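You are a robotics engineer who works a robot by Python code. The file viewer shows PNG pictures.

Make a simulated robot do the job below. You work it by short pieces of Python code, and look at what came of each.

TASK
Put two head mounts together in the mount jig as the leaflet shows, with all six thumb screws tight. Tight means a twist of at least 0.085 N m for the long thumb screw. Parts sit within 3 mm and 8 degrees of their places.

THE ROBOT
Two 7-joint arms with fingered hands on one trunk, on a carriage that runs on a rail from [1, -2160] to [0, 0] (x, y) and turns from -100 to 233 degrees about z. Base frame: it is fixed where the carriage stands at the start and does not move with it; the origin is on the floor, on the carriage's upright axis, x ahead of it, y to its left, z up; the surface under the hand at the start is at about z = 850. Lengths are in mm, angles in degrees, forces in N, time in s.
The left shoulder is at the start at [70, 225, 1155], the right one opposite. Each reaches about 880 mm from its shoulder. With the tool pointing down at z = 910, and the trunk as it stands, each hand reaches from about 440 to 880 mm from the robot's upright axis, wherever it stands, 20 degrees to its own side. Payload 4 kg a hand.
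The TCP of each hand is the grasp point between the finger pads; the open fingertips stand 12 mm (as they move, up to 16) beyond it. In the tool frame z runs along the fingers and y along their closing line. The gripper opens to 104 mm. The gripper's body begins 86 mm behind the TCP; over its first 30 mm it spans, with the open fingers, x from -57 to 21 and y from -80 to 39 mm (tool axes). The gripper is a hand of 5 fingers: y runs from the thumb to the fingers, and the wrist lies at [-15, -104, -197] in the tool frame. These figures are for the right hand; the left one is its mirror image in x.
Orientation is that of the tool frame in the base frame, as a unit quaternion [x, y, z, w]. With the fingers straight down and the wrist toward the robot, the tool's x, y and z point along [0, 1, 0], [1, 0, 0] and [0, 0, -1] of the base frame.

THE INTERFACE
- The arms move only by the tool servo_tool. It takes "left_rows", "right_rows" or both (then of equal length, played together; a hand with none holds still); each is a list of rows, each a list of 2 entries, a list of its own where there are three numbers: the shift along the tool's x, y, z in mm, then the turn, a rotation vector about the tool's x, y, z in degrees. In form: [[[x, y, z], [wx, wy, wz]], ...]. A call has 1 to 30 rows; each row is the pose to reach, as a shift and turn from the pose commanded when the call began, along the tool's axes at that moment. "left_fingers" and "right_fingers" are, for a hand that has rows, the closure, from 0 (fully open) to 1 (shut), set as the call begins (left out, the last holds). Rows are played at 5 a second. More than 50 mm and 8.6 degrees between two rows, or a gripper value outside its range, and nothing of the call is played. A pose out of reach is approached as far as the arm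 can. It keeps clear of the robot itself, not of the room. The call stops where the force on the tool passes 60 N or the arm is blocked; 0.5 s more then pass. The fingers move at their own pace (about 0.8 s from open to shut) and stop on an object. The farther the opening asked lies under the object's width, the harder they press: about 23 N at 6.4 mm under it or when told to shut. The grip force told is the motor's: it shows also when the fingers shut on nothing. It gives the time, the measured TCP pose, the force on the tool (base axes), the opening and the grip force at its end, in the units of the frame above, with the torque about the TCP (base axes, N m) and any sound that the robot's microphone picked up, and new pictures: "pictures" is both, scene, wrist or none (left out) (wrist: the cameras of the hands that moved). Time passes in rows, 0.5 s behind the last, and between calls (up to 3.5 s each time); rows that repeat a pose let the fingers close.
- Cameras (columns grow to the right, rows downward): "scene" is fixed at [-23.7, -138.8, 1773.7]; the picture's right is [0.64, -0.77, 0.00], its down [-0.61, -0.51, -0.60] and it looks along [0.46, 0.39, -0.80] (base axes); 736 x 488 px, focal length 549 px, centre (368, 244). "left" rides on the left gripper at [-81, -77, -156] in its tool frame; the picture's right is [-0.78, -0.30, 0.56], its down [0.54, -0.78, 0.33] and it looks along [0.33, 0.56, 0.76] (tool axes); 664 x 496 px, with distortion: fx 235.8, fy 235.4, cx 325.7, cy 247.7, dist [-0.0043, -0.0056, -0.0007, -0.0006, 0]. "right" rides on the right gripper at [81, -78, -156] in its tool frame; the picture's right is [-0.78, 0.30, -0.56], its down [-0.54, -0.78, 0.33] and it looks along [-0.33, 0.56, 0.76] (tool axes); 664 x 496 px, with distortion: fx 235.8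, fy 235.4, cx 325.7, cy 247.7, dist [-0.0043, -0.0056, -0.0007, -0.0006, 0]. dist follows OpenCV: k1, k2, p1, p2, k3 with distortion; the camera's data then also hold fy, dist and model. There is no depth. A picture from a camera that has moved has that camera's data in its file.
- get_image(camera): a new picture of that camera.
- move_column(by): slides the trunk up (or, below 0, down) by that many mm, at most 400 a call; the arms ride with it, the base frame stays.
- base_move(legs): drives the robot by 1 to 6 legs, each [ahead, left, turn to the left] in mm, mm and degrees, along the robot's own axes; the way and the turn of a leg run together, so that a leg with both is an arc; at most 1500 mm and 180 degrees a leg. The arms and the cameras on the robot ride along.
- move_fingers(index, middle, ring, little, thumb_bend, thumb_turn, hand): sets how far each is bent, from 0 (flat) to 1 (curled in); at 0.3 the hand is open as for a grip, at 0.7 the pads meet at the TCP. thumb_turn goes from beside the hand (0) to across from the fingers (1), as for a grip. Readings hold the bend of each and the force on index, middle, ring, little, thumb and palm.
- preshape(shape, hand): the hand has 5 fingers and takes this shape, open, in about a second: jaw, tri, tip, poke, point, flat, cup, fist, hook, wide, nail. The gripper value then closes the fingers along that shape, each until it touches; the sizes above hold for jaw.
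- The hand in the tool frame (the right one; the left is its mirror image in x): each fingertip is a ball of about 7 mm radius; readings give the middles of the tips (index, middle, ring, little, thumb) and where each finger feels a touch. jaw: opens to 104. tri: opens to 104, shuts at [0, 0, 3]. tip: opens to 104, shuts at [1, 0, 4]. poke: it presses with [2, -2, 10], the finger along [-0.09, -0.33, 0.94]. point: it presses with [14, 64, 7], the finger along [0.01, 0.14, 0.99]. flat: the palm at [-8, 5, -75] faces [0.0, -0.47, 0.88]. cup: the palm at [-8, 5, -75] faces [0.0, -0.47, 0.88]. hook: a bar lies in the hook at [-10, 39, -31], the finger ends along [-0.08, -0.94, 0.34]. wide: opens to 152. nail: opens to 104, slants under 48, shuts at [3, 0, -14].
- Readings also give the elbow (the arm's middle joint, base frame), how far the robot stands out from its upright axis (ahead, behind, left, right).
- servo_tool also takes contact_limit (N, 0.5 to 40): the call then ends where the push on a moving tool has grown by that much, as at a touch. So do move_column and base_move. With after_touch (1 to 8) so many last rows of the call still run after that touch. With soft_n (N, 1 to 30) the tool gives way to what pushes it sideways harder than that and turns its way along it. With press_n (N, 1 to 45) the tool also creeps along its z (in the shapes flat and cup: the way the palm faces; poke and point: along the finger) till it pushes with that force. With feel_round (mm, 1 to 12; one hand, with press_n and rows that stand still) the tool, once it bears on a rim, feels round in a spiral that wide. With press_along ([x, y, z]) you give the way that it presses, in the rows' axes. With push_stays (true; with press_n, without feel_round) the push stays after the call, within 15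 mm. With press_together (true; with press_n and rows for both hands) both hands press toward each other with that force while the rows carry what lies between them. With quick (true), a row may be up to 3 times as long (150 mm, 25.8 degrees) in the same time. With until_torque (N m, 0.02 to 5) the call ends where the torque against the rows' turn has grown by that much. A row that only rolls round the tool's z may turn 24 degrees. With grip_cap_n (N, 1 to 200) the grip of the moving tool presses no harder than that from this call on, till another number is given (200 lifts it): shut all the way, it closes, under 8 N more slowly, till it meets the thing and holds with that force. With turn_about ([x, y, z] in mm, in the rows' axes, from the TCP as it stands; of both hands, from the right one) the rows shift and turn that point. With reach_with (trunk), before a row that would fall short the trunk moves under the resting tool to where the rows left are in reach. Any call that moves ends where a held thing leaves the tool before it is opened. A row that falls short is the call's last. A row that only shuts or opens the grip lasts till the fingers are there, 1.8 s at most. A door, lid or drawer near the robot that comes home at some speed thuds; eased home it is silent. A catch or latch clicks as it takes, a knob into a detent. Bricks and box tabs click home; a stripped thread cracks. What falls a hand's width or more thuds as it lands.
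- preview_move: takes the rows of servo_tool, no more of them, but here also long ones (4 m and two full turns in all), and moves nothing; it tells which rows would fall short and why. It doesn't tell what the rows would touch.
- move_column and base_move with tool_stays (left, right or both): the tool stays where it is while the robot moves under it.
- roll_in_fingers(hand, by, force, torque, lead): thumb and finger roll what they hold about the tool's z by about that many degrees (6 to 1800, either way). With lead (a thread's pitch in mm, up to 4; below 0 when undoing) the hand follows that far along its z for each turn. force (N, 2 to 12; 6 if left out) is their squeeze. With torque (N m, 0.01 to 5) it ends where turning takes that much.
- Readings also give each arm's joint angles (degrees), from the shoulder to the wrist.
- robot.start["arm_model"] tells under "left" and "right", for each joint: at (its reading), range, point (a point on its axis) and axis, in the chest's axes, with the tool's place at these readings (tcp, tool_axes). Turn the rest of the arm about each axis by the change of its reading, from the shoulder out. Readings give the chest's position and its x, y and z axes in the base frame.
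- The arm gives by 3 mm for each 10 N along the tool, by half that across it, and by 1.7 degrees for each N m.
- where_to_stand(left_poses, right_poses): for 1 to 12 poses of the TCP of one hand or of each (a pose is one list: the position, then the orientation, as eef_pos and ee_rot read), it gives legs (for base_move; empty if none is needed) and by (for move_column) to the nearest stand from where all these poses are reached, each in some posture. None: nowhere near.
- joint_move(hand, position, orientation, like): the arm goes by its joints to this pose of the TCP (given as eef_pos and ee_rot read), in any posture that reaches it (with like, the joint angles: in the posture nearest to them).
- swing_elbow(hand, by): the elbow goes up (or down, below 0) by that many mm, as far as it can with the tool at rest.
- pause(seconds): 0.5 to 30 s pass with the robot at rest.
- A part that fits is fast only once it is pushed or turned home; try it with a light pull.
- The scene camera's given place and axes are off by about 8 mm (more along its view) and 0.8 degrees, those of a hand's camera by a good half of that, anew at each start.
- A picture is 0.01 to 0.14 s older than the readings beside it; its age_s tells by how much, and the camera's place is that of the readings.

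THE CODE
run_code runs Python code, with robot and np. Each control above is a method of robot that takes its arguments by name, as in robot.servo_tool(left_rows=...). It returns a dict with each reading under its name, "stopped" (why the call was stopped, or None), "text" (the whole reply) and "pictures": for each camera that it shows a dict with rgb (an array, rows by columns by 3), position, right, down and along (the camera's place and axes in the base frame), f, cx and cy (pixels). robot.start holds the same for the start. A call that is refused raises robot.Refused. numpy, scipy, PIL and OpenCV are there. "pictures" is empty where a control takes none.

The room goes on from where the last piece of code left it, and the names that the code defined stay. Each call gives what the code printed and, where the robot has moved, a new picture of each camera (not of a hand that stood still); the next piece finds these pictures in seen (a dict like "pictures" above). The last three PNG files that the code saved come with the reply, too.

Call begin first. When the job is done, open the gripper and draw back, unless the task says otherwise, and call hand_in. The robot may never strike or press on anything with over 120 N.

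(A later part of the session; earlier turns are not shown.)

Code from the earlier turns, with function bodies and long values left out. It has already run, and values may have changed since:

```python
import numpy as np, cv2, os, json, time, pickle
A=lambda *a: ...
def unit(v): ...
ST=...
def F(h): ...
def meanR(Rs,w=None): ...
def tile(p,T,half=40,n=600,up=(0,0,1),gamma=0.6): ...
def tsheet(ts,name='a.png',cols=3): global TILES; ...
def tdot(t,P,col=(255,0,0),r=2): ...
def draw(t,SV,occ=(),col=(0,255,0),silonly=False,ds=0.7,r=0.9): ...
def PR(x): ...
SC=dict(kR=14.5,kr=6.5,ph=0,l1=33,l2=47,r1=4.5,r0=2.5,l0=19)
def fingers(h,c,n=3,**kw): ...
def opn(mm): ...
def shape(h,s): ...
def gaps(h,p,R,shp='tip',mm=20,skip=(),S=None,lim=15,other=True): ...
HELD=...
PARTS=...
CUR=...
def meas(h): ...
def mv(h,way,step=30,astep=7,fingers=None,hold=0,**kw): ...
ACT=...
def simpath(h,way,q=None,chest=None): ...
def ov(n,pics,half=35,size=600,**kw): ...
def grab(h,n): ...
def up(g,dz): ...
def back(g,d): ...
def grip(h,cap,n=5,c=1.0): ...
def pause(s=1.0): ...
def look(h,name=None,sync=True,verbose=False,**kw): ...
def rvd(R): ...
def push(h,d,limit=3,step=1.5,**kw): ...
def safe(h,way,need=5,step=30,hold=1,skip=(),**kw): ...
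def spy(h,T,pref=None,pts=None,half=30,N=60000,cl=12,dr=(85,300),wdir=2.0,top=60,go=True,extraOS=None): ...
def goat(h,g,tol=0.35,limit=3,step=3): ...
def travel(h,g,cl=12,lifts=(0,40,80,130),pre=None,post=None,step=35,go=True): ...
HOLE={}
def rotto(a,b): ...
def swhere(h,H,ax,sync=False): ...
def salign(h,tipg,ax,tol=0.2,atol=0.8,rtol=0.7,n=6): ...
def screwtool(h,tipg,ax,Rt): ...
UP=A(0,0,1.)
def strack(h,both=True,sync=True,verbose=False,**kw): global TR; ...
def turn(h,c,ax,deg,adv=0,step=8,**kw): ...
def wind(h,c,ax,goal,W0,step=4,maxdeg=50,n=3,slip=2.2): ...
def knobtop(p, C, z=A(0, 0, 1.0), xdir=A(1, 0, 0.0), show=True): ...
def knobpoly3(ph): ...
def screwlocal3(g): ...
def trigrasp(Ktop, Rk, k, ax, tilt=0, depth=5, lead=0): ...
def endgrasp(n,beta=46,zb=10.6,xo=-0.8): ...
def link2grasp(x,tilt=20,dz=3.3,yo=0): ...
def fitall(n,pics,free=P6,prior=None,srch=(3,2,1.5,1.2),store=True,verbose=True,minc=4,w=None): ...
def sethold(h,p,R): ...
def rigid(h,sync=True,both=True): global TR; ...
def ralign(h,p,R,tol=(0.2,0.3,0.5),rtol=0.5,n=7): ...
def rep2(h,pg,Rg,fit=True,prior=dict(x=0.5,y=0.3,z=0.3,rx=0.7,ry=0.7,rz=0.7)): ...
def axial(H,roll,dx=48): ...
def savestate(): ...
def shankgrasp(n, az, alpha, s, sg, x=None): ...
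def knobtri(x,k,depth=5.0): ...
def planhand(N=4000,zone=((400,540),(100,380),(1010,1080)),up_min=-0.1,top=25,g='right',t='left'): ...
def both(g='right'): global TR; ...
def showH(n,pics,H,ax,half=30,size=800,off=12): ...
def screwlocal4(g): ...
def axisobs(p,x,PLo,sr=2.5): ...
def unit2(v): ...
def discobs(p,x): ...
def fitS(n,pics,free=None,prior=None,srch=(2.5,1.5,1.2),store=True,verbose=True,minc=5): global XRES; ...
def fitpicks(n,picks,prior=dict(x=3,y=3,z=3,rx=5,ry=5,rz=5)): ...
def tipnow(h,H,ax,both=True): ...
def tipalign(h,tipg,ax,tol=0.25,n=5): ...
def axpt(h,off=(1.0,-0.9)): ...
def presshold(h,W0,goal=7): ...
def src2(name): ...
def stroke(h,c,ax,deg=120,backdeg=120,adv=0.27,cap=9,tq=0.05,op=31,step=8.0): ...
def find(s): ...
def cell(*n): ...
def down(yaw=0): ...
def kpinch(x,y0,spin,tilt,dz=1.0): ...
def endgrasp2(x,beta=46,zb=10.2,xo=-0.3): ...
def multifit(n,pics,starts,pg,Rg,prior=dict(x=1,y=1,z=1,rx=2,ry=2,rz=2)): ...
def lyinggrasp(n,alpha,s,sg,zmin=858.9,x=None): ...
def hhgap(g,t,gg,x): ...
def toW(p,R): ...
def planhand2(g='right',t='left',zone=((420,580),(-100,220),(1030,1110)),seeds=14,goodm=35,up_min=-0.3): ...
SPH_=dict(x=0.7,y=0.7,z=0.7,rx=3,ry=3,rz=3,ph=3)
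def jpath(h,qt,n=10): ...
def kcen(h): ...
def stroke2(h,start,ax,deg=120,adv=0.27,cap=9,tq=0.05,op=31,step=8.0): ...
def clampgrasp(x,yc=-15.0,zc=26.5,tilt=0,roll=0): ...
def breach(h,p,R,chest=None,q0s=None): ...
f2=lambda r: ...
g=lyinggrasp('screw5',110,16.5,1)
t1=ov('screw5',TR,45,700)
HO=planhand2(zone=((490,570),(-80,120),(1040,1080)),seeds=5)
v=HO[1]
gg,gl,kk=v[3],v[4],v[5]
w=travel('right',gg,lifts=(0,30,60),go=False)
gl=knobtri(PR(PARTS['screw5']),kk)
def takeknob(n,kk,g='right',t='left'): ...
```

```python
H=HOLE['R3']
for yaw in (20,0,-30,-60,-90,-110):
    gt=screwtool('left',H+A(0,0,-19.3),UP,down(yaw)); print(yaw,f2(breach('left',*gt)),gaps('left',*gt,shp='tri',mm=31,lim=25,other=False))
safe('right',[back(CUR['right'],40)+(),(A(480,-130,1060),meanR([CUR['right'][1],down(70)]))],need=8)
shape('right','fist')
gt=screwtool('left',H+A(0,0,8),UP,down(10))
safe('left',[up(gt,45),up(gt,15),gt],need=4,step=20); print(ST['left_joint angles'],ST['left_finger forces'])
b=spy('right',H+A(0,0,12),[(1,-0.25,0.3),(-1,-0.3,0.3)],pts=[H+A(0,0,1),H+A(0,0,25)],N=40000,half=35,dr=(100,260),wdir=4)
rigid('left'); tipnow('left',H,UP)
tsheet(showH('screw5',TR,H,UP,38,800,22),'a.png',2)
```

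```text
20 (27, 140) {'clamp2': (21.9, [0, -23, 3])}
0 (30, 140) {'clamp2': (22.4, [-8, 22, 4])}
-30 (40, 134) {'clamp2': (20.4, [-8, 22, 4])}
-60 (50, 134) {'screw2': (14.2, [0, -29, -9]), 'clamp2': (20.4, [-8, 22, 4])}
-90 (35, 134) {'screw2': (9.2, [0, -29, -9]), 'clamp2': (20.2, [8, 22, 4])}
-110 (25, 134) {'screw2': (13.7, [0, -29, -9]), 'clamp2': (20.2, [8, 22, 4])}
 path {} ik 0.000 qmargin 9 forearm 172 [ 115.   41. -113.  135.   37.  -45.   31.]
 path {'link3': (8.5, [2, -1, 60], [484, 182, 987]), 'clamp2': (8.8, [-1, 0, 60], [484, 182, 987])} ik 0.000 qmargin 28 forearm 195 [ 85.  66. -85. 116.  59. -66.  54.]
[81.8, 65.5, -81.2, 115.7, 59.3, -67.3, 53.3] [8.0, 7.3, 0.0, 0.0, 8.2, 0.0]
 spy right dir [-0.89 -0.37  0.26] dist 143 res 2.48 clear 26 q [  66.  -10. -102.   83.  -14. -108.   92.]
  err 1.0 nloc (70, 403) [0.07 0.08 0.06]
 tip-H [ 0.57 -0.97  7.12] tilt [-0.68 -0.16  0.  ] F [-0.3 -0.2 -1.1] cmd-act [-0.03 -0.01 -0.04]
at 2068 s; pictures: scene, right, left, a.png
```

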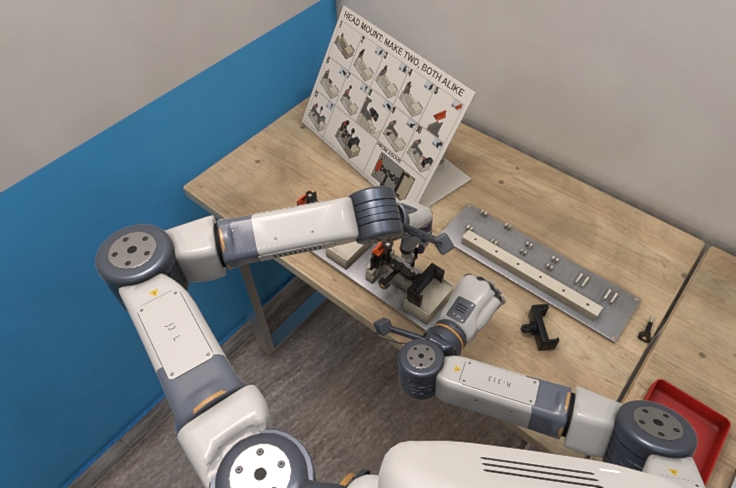

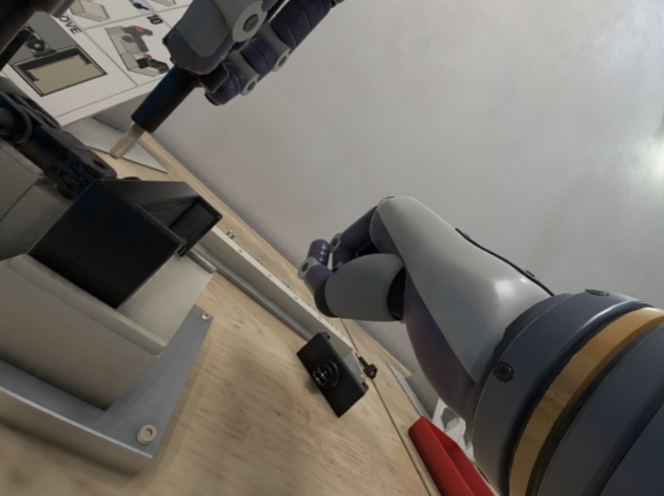

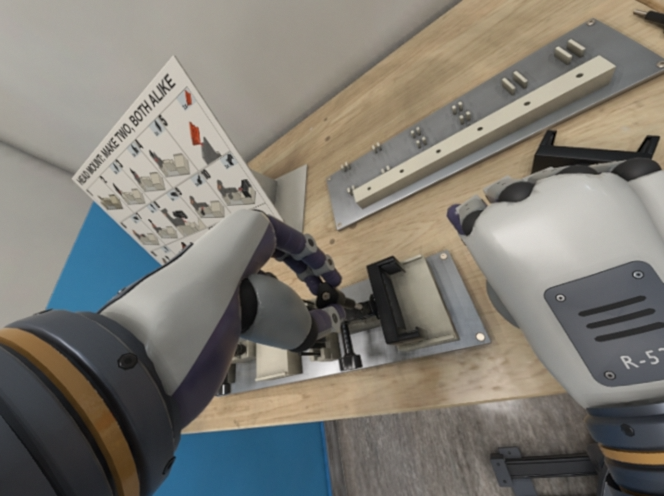

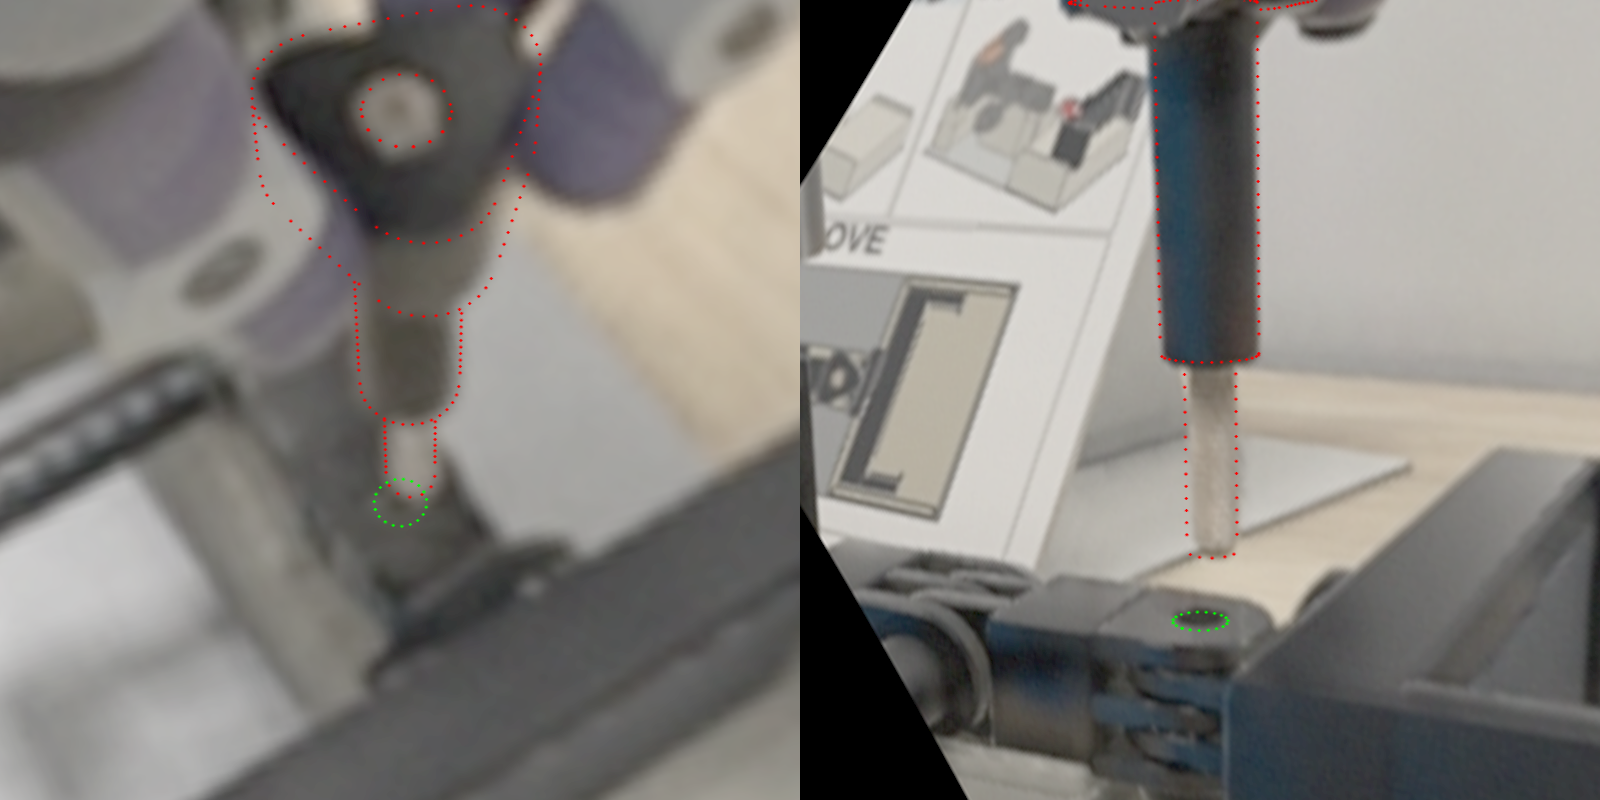

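```python
x=fitS('screw5',TR,prior=dict(x=0.5,y=0.5,z=0.5,rx=1,ry=1,rz=1,ph=3)); p,R=PR(x); print(p-R[:,2]*19.3-H,rvd(rotto(UP,R[:,2]))); sethold('left',p,R)
tipalign('left',H+UP*1.8,UP); tipnow('left',H,UP)
tsheet(showH('screw5',TR,H,UP,24,800,10),'a.png',2)
```

```text
screw5 p [484.61 181.39 945.7 ] d [-0.32 -0.33 -0.12] rot [-0.74 -1.74  0.  ] ph -1.2 sd [0.15 0.08 0.14 2.03 0.23 0.44] n 79 med 0.13 axis obs [9, 22] disc 0 xres 0.38
[ 0.84 -1.55  7.02] [-1.42 -1.9   0.  ]
 tip-H [0.45 0.23 1.72] tilt [ 0.48 -0.29  0.  ] F [ 0.  -0.3  0.8] cmd-act [-0.2  -0.27  0.07]
at 2073 s; pictures: scene, left, a.png
```

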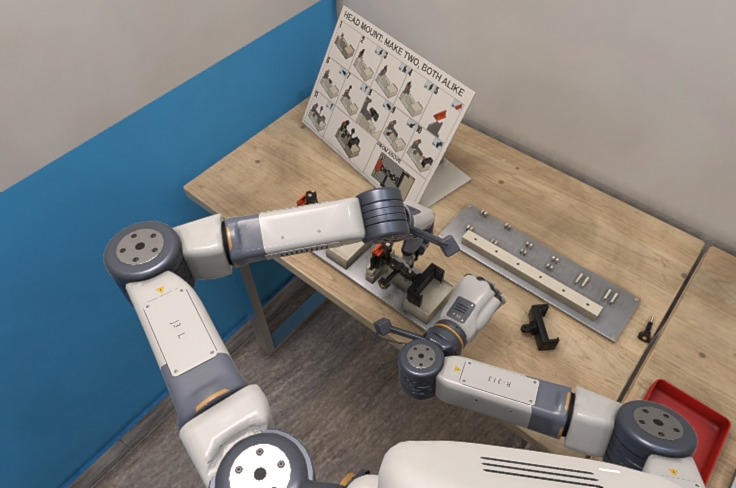

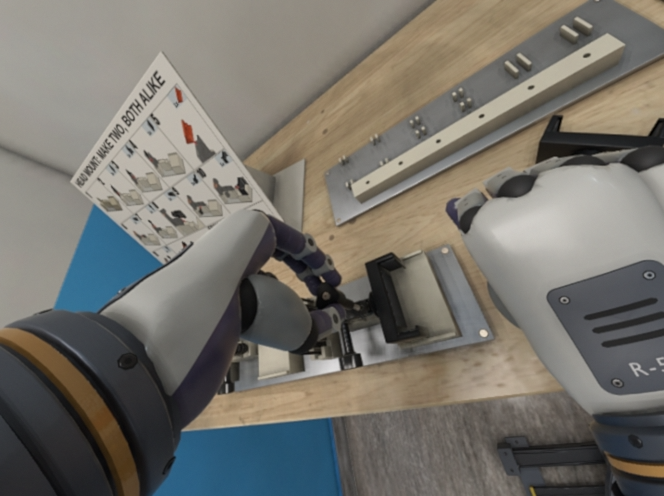

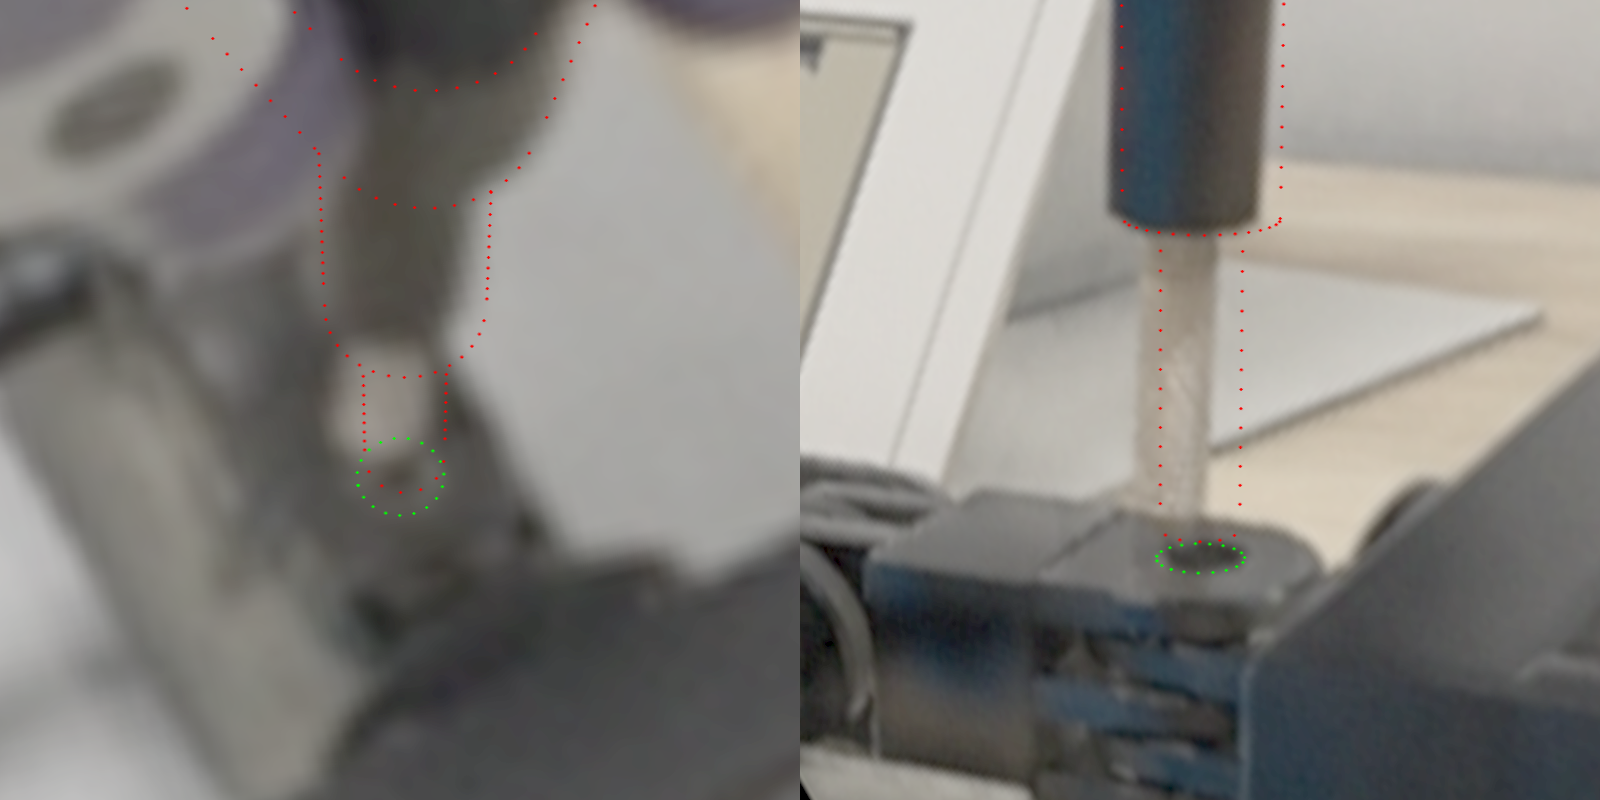

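```python
for n in ['strack','salign','swhere','fitS','sethold','tipalign','tipnow','push','stroke2','roll','fitpicks','rigid']:
    try:
        src2(n)
    except Exception as e:
        print(n,'ERR',e)
```

```text
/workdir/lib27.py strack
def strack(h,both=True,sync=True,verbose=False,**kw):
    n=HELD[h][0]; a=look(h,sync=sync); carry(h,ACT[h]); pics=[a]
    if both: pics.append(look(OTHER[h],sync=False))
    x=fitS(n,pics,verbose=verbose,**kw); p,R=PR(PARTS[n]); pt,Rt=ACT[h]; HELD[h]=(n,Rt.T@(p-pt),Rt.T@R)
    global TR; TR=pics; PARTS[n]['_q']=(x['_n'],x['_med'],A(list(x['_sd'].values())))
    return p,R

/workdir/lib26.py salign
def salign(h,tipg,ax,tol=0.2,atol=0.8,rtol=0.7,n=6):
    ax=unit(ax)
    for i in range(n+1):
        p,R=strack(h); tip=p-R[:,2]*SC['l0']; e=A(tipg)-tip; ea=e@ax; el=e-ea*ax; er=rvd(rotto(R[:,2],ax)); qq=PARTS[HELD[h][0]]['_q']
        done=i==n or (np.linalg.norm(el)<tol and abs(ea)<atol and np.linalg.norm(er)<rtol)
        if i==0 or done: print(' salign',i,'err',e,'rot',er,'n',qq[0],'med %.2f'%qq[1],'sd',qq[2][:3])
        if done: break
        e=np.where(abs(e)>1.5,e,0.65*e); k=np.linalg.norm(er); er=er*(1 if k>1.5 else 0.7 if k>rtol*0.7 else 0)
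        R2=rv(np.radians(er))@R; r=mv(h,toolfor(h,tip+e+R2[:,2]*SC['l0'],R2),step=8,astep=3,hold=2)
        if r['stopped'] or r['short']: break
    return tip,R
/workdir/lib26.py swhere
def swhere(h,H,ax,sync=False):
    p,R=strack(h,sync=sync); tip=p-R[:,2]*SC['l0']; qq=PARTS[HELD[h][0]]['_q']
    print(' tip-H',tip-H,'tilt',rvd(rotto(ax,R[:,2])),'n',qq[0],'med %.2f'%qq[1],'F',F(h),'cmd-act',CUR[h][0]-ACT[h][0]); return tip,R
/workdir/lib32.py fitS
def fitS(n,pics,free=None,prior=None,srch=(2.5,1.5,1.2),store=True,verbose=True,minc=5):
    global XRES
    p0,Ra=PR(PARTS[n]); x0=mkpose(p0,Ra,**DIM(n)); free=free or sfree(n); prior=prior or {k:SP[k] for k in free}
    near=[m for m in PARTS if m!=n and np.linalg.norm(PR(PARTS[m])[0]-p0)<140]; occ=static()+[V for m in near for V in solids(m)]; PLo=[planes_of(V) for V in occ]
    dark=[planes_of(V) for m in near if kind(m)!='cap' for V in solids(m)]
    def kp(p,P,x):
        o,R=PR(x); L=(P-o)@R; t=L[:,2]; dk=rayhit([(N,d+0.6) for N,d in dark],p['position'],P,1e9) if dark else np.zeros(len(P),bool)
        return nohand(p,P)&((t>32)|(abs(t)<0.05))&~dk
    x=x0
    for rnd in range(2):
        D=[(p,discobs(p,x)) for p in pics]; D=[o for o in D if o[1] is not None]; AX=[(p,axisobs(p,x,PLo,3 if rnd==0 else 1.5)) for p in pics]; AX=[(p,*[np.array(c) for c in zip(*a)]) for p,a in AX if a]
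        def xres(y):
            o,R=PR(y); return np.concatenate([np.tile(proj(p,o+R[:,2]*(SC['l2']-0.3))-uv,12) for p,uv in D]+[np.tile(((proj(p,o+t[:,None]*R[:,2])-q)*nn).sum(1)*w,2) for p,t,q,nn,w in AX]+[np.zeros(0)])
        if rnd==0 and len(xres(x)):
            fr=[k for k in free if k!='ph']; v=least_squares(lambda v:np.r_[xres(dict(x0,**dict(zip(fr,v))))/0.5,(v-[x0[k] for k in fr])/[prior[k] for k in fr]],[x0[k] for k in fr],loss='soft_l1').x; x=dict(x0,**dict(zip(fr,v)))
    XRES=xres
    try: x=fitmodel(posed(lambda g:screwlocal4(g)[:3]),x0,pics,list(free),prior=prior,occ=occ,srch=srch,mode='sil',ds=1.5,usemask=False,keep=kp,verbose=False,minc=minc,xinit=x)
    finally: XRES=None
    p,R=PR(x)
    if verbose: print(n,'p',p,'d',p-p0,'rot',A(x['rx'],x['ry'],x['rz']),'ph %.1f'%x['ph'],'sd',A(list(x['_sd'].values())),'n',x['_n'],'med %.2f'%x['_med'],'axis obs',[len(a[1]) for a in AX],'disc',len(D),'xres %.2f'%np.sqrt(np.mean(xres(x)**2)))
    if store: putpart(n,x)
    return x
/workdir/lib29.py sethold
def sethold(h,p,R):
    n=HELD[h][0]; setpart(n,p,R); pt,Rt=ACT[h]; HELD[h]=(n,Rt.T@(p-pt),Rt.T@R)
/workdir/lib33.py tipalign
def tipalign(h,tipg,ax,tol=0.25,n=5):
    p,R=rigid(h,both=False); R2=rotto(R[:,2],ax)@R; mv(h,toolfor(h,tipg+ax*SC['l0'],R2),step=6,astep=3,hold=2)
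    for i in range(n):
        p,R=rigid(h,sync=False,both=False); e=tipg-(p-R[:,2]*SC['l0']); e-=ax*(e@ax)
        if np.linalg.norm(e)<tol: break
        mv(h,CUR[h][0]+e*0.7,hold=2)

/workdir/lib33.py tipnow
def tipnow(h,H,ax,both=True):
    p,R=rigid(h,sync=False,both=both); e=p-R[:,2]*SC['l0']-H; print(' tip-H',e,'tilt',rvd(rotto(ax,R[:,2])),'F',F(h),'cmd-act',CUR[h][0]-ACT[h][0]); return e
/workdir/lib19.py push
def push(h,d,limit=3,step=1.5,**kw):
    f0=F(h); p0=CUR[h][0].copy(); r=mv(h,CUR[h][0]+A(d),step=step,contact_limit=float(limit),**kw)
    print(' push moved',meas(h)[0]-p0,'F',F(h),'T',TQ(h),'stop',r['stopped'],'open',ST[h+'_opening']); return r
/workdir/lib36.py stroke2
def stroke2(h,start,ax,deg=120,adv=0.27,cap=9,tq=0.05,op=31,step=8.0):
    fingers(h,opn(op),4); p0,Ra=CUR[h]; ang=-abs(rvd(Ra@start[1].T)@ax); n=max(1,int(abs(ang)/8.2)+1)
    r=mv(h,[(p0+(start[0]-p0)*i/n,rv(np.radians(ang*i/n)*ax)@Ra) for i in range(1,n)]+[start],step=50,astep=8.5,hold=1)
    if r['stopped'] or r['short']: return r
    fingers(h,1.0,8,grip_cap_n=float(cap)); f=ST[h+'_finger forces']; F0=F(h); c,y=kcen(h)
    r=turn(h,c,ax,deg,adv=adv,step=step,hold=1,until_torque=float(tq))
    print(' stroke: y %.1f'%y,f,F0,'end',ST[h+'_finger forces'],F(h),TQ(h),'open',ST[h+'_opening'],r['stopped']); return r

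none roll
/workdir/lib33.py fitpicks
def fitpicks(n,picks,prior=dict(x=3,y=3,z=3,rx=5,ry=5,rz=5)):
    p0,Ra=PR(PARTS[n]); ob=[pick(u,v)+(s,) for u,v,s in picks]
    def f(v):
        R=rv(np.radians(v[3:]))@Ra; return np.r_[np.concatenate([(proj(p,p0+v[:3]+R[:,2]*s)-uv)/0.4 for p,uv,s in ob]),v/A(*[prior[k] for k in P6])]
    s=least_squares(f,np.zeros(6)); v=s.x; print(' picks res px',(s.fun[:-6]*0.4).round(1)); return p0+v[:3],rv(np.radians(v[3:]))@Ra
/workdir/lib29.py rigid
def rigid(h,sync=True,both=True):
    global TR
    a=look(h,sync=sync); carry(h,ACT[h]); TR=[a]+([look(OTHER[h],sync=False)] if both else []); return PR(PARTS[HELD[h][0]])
at 2073 s; pictures: none, as the robot has not moved
```

```python
src2('showH'); src2('tsheet'); src2('tdot'); src2('pick')
H=HOLE['R3']
tip,R=swhere('left',H,UP,sync=True)
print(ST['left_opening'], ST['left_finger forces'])
```

```text
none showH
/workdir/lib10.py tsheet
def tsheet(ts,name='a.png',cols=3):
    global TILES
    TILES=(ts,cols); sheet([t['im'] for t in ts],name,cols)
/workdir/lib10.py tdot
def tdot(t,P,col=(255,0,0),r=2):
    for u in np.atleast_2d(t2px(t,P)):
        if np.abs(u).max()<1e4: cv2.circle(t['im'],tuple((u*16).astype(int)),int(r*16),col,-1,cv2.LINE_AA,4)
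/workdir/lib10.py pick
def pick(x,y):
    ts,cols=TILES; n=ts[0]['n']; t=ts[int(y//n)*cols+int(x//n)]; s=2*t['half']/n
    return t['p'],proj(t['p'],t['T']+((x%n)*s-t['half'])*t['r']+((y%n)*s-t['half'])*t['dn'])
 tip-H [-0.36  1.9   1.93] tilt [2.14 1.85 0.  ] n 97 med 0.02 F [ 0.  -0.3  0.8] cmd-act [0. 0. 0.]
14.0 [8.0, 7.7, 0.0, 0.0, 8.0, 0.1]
at 2073 s; pictures: none, as the robot has not moved
```

```python
import inspect
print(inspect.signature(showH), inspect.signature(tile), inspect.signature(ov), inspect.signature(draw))
find('showH(')
```

```text
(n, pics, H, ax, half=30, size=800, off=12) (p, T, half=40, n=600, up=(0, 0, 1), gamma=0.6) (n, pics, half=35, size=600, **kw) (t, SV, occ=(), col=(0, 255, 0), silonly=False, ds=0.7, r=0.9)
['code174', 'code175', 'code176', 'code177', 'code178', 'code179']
at 2073 s; pictures: none, as the robot has not moved
```

```python
showH('screw5',TR,H,UP,half=34,size=800,off=18)
```

```text
at 2073 s; pictures: none, as the robot has not moved
```

```python
print(cell(179)) if False else None
cell(179)
import os; print(os.getcwd(), os.listdir('.')[:80])
```

```text
####  179
push('left',(10,0,0),limit=2.5,step=1.0); tipnow('left',Hh,XM)
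t1=showH('screw1',TR,Hh,XM,22,620,4)[1:]
if not ST['stopped']:
    push('left',(12,0,0),limit=3,step=1.0); tipnow('left',Hh,XM)
tsheet(t1+showH('screw1',TR,Hh,XM,22,620,4),'a.png',3)
/workdir/runs/start0 ['p10.png', 'now.json', '.link', 'p42.png', '.new', 'a.png', 'p30.png', 'p41.png', '.mark', 'p21.png', 'p31.png', '.shown', 'fin.png', 'v.png', 'p6.png', 'printed.txt', 'pics', 'p40.png', 'p20.png', 'p11.png', 'b.png']
at 2073 s; pictures: none, as the robot has not moved
```

```python
tsheet(showH('screw5',TR,H,UP,34,700,18),'a.png',2)
```

```text
at 2073 s; pictures: a.png
```

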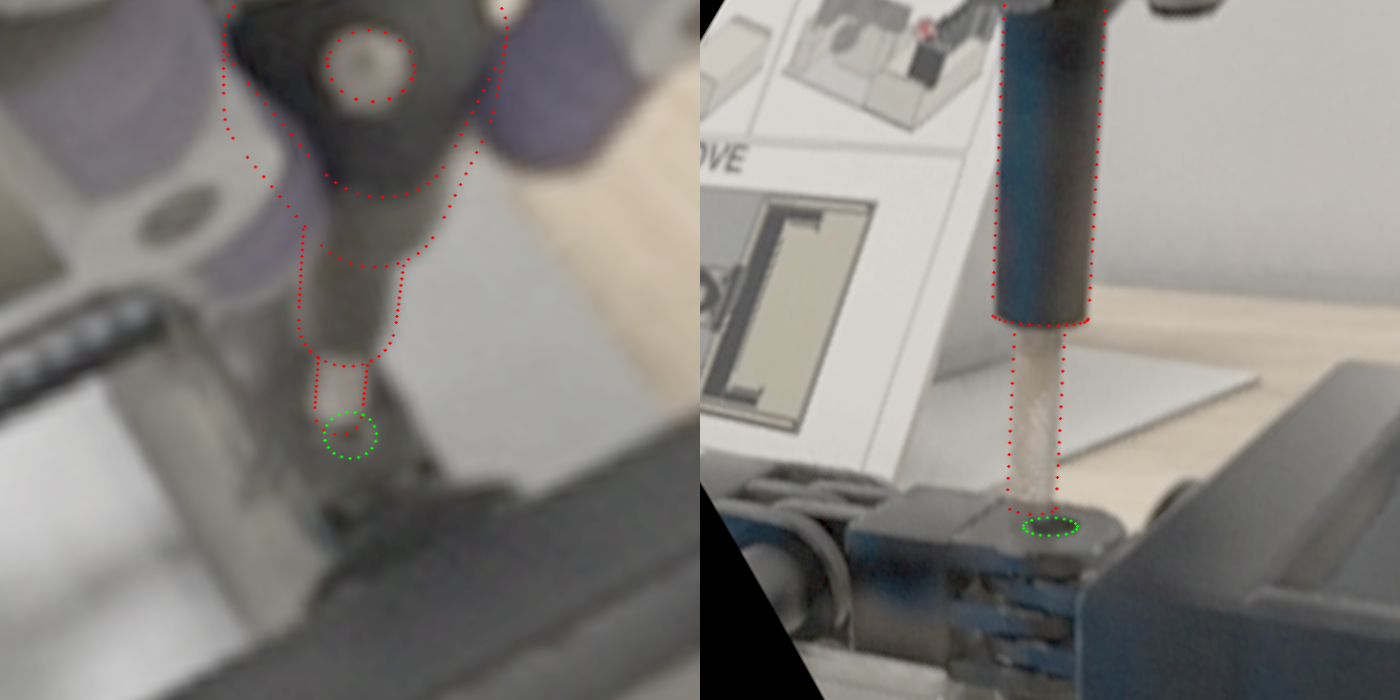

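```python
tip,R=salign('left',H+UP*1.8,UP)
tsheet(showH('screw5',TR,H,UP,22,700,8),'a.png',2)
print(F('left'),CUR['left'][0]-ACT['left'][0])
```

```text
salign 0 err [-0.76 -2.64 -0.04] rot [-2.67 -0.83  0.  ] n 98 med 0.07 sd [0.22 0.1  0.11]
 salign 6 err [-1.57 -0.12  0.04] rot [-0.38  0.6   0.  ] n 77 med 0.09 sd [0.22 0.1  0.12]
[ 1.3 -0.1  0.2] [0. 0. 0.]
at 2077 s; pictures: scene, a.png
```

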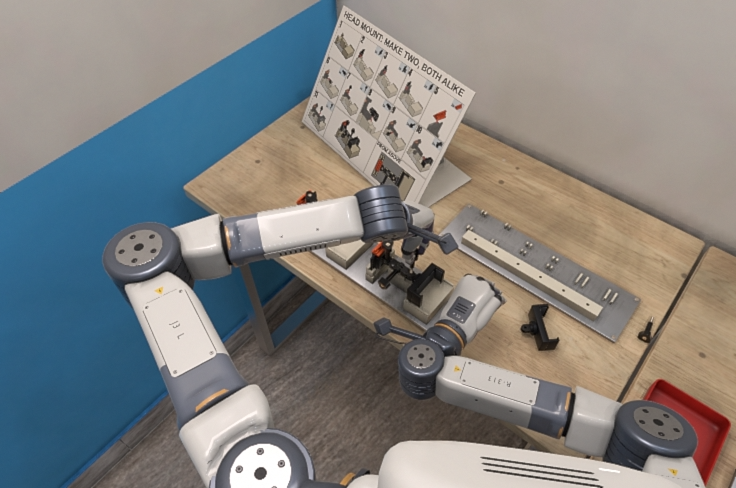

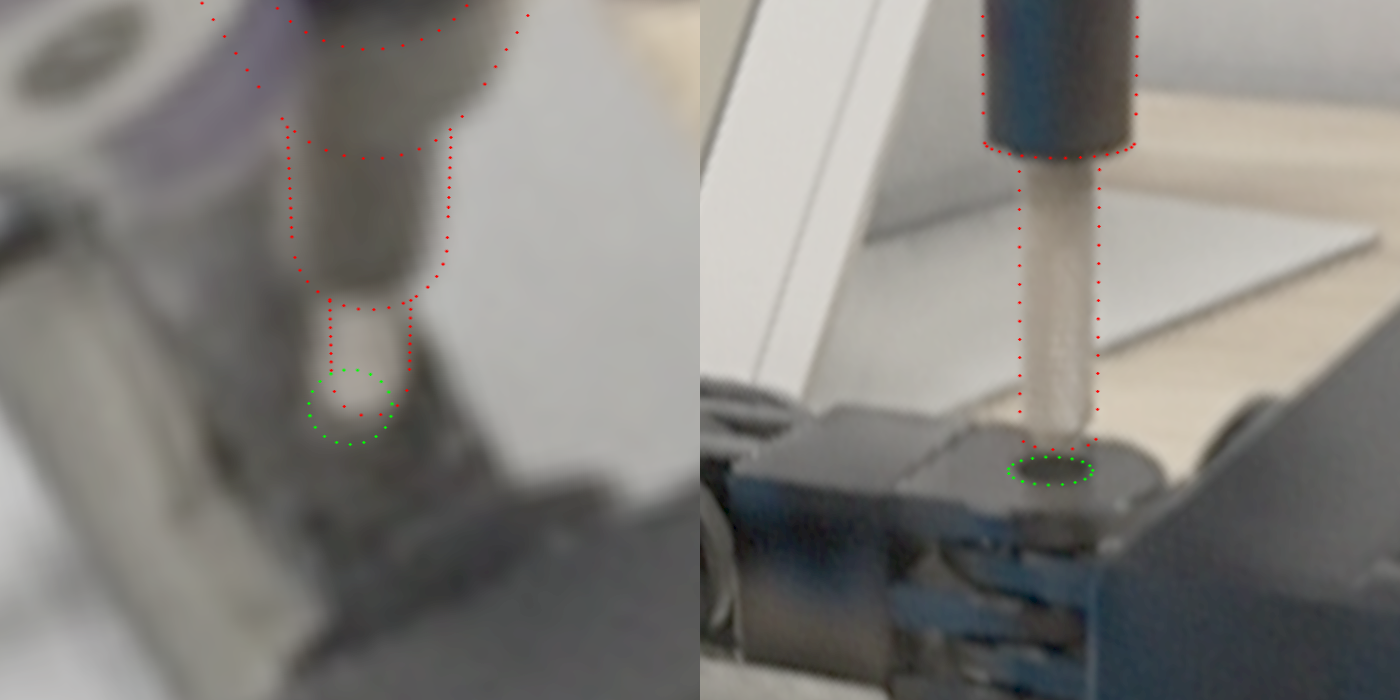

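```python
p,R=strack('left',sync=False,verbose=True)
tip=p-R[:,2]*SC['l0']; print(tip-H)
ts=[tile(q,H+UP*4,half=14,n=700,gamma=0.8) for q in TR]
for t in ts: print(t['r'],t['dn'],unit(t['T']-t['p']['position']),np.linalg.norm(t['T']-t['p']['position']))
for t in ts:
    tdot(t,tip,(255,0,0),2); tdot(t,H,(0,255,0),2); tdot(t,p,(255,255,0),2)
tsheet(ts,'a.png',2)
```

```text
screw5 p [485.9  182.46 940.36] d [ 0.13  0.03 -0.08] rot [ 0.01 -0.13  0.  ] ph -0.5 sd [0.22 0.1  0.12 2.77 0.32 0.68] n 77 med 0.04 axis obs [8, 23] disc 0 xres 0.45
[1.74 0.13 1.66]
[ 0.86 -0.51  0.  ] [-0.46 -0.77 -0.45] [ 0.23  0.39 -0.89] 245.8134380701377
[ 0.41 -0.91  0.  ] [-0.28 -0.12 -0.95] [ 0.87  0.39 -0.31] 147.1430801405084
at 2077 s; pictures: a.png
```

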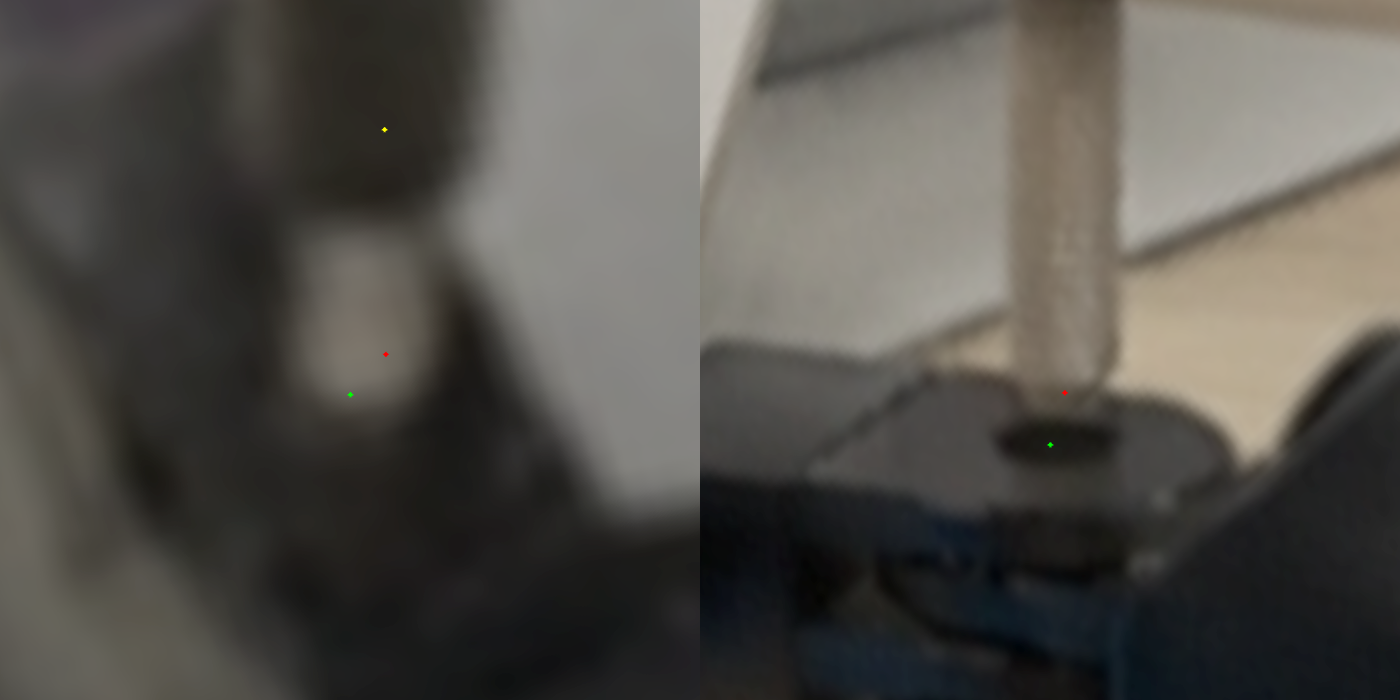

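```python
sethold('left',p+A(-1.0,0,0),R)
a0=meas('left')[0].copy()
mv('left',CUR['left'][0]+A(-0.7,0,0),hold=2); print(meas('left')[0]-a0)
push('left',(0,0,-9),limit=2.5,step=1.0)
tipnow('left',H,UP)
tsheet(showH('screw5',TR,H,UP,22,700,8),'a.png',2)
```

```text
[-1.46 -0.33 -0.03]
 push moved [-0.27 -0.17 -9.31] F [ 0.2 -0.2 -0.4] T [ 0.   -0.01  0.  ] stop None open 12.7
 tip-H [-0.09  0.1  -6.87] tilt [ 0.43 -0.78  0.  ] F [ 0.2 -0.2 -0.4] cmd-act [ 0.18  0.09 -0.46]
at 2080 s; pictures: scene, left, a.png
```

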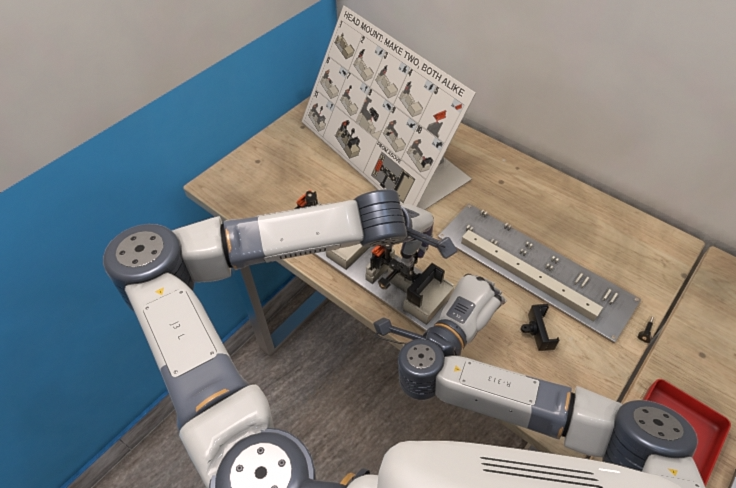

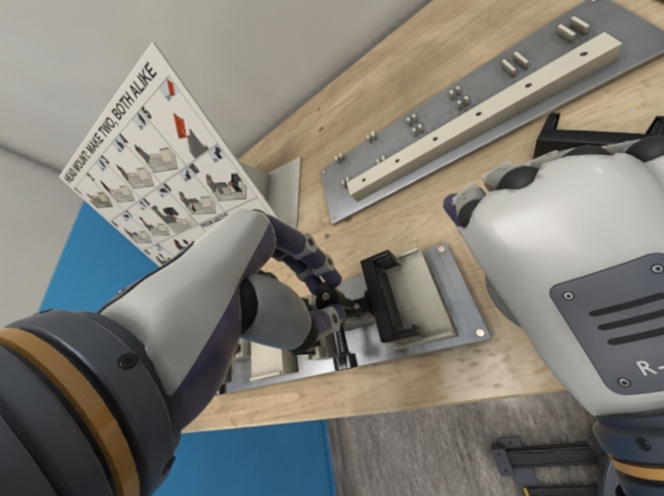

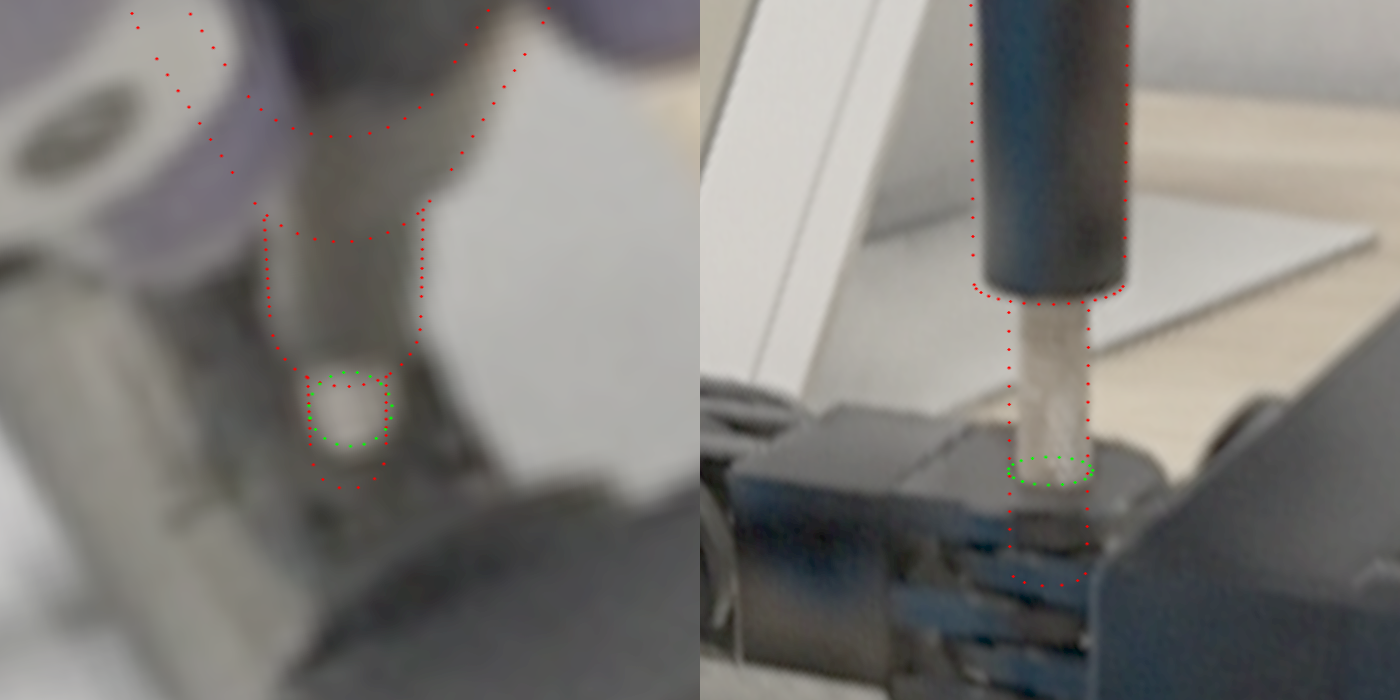

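```python
push('left',(0,0,-12),limit=3,step=1.0)
tipnow('left',H,UP)
tsheet(showH('screw5',TR,H,UP,26,700,14),'a.png',2)
print(ST['left_opening'],ST['left_finger forces'],CUR['left'], ST['left_joints'] if 'left_joints' in ST else [k for k in ST])
```

```text
>> stopped in row 12 (left hand): the force on the tool changed by as much as was asked; the commanded pose now lies on the row's line, as far along as the tool got
 push moved [-1.09 -0.6  -8.49] F [ 0.4 -0.1 -0.1] T [ 0.    0.   -0.02] stop stopped in row 12 (left hand): the force on the tool changed by as much as was asked; the commanded pose now lies on the row's line, as far along as the tool got open 12.8
 tip-H [ -0.32   0.26 -15.57] tilt [ 0.4  -0.81  0.  ] F [ 0.4 -0.1 -0.1] cmd-act [-0.65 -0.7  -0.24]
12.8 [8.5, 7.4, 0.0, 0.1, 8.3, 0.1] (array([484.48, 181.26, 964.57]), array([[-0.17,  0.99, -0.02],
       [ 0.99,  0.17, -0.01],
       [-0.  , -0.02, -1.  ]])) ['stopped', 'text', 'time', 'left_eef_pos', 'left_ee_rot', 'left_wrist_force', 'left_wrist_torque', 'left_opening', 'left_grip_force', 'left_shape', 'left_bend', 'left_finger forces', 'left_fingertips', 'left_joint angles', 'left_elbow', 'right_eef_pos', 'right_ee_rot', 'right_wrist_force', 'right_wrist_torque', 'right_opening', 'right_grip_force', 'right_shape', 'right_bend', 'right_finger forces', 'right_fingertips', 'right_joint angles', 'right_elbow', 'trunk travel left (down, up)', 'robot x, y, heading', 'stands out', 'chest position', 'chest axes', 'pictures', 'arm_model', "left joints allow a turn about the tool's z of", "right joints allow a turn about the tool's z of", 'left hand out of reach, approached as far as the arm can', 'left_touch', 'right hand out of reach, approached as far as the arm can', 'left_mean force', 'right_mean force',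 'stopped in row 9 (left hand)', 'right_touch', 'stopped in row 4 (right hand)', 'heard', 'stopped in row 7 (left hand)', 'stopped in row 8 (left hand)', 'stopped in row 4 (left hand)', 'stopped in row 15 (left hand)', 'fingers rolled', 'strokes', 'stopped in row 12 (left hand)', 'stopped in row 10 (left hand)', 'stopped in row 5 (left hand)', 'stopped in row 6 (right hand)', 'right_still pressing with']
at 2083 s; pictures: scene, left, a.png
```

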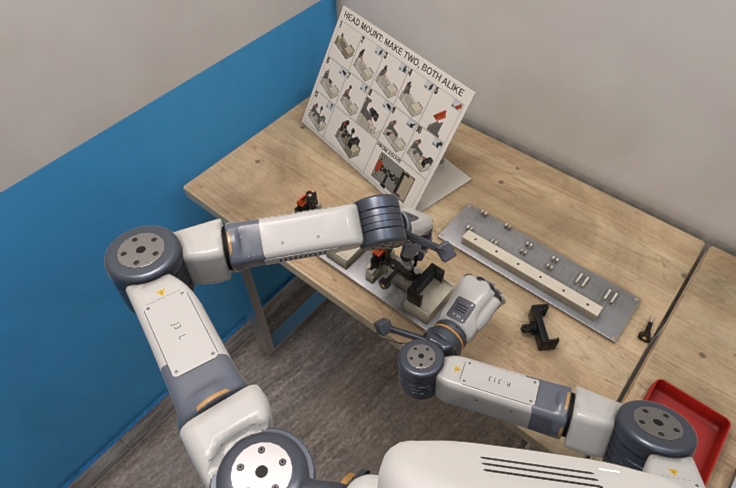

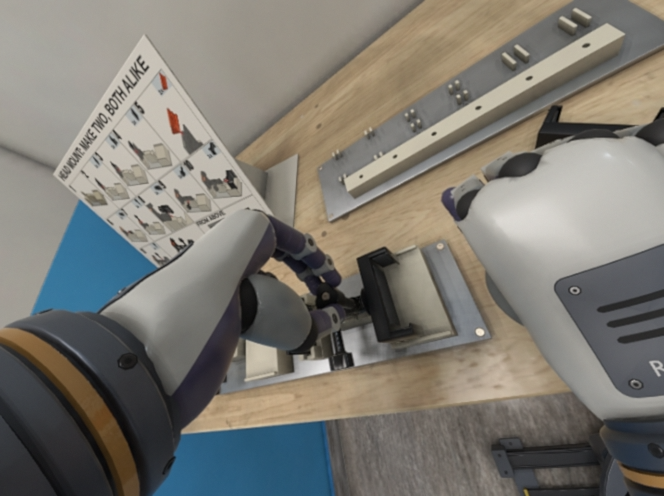

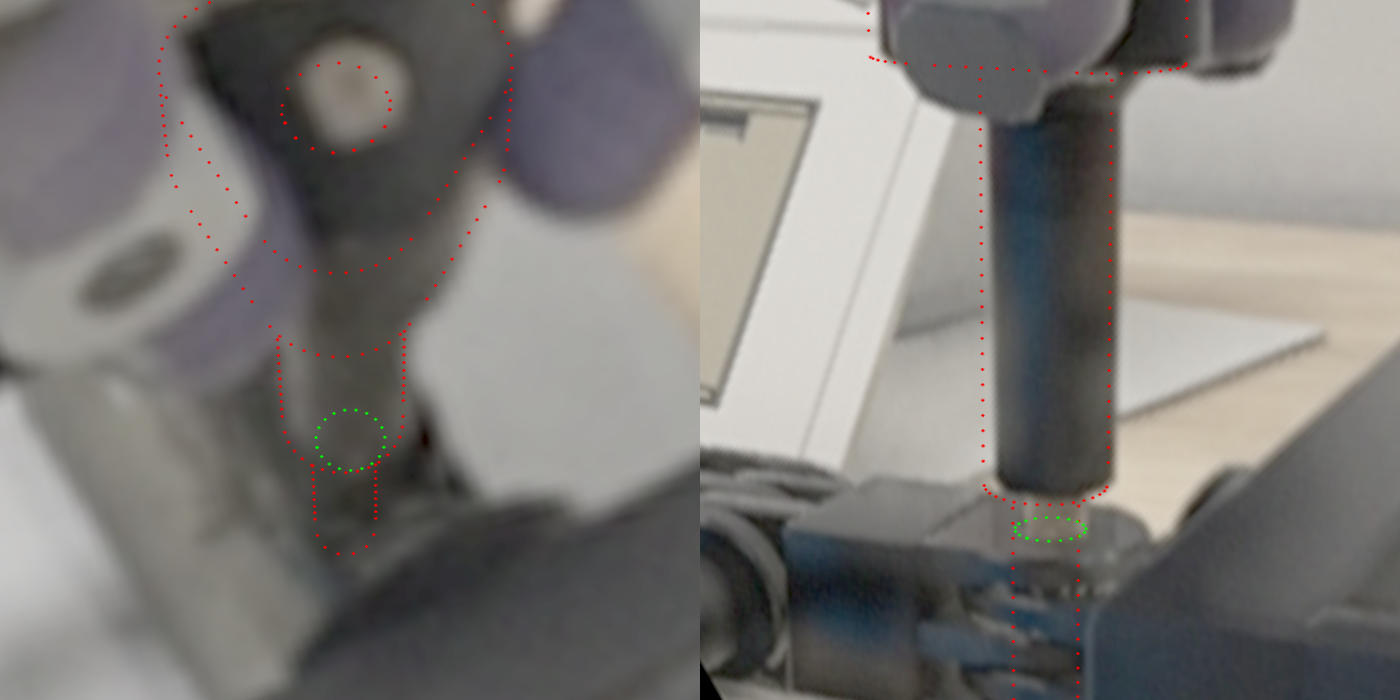

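```python
print(find('stroke2(')); print(find('roll(')); print(find('wind('))
for n in [180,181,182]: cell(n)
for n in ['turn','kcen','wind','wrench']: src2(n)
```

```text
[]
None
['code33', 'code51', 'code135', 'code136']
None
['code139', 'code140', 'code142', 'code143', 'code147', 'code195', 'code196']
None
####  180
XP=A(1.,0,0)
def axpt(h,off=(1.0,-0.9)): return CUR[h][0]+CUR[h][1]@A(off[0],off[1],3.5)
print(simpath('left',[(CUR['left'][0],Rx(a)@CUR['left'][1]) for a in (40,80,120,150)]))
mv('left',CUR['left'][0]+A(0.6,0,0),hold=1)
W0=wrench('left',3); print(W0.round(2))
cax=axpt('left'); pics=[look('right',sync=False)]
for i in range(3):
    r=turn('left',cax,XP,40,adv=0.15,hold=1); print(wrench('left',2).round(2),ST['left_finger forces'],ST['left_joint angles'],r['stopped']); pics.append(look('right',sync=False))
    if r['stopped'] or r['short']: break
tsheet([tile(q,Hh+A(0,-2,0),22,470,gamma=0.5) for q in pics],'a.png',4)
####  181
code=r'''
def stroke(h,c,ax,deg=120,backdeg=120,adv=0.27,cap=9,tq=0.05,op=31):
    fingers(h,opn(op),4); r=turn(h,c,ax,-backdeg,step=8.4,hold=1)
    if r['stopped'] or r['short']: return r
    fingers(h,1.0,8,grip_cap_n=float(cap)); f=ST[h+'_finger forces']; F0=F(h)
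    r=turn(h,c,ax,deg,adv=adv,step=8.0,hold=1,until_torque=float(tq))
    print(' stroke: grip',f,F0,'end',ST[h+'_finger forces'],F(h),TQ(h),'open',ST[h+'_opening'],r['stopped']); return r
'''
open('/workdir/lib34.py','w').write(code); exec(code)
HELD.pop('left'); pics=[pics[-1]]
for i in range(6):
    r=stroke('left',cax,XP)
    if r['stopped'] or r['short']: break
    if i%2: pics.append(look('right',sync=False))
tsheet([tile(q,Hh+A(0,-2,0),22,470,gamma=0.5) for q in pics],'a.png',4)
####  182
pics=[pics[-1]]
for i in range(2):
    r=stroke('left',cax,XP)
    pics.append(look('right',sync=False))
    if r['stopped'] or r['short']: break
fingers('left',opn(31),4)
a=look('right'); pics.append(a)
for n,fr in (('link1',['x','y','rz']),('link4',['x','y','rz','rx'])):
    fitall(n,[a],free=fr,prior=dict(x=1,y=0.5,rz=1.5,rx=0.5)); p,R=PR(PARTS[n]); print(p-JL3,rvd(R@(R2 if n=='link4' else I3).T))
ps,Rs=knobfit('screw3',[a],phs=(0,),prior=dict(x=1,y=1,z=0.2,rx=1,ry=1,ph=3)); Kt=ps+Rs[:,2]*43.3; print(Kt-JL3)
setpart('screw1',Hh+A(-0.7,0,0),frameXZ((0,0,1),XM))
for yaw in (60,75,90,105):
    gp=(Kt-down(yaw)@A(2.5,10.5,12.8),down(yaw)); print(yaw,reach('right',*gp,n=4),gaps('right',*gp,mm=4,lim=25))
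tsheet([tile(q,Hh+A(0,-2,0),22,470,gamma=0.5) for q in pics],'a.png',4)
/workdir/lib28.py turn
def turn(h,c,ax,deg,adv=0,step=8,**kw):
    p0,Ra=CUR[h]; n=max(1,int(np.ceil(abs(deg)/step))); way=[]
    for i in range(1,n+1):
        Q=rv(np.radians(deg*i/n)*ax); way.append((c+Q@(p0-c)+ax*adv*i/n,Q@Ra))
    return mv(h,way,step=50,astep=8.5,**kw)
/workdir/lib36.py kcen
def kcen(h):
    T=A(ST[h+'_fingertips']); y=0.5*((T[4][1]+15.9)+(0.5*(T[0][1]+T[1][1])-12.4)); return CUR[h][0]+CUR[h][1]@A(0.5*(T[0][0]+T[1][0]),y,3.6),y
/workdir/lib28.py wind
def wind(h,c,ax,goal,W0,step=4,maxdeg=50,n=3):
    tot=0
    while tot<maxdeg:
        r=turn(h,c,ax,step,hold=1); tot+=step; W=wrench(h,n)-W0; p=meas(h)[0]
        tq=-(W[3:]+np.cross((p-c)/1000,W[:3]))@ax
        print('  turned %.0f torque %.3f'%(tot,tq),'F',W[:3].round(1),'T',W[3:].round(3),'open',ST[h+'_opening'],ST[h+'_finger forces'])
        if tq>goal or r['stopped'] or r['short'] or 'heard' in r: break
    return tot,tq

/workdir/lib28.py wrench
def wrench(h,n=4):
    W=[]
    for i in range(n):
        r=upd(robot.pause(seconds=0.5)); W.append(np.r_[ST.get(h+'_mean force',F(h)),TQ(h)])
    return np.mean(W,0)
at 2083 s; pictures: none, as the robot has not moved
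```

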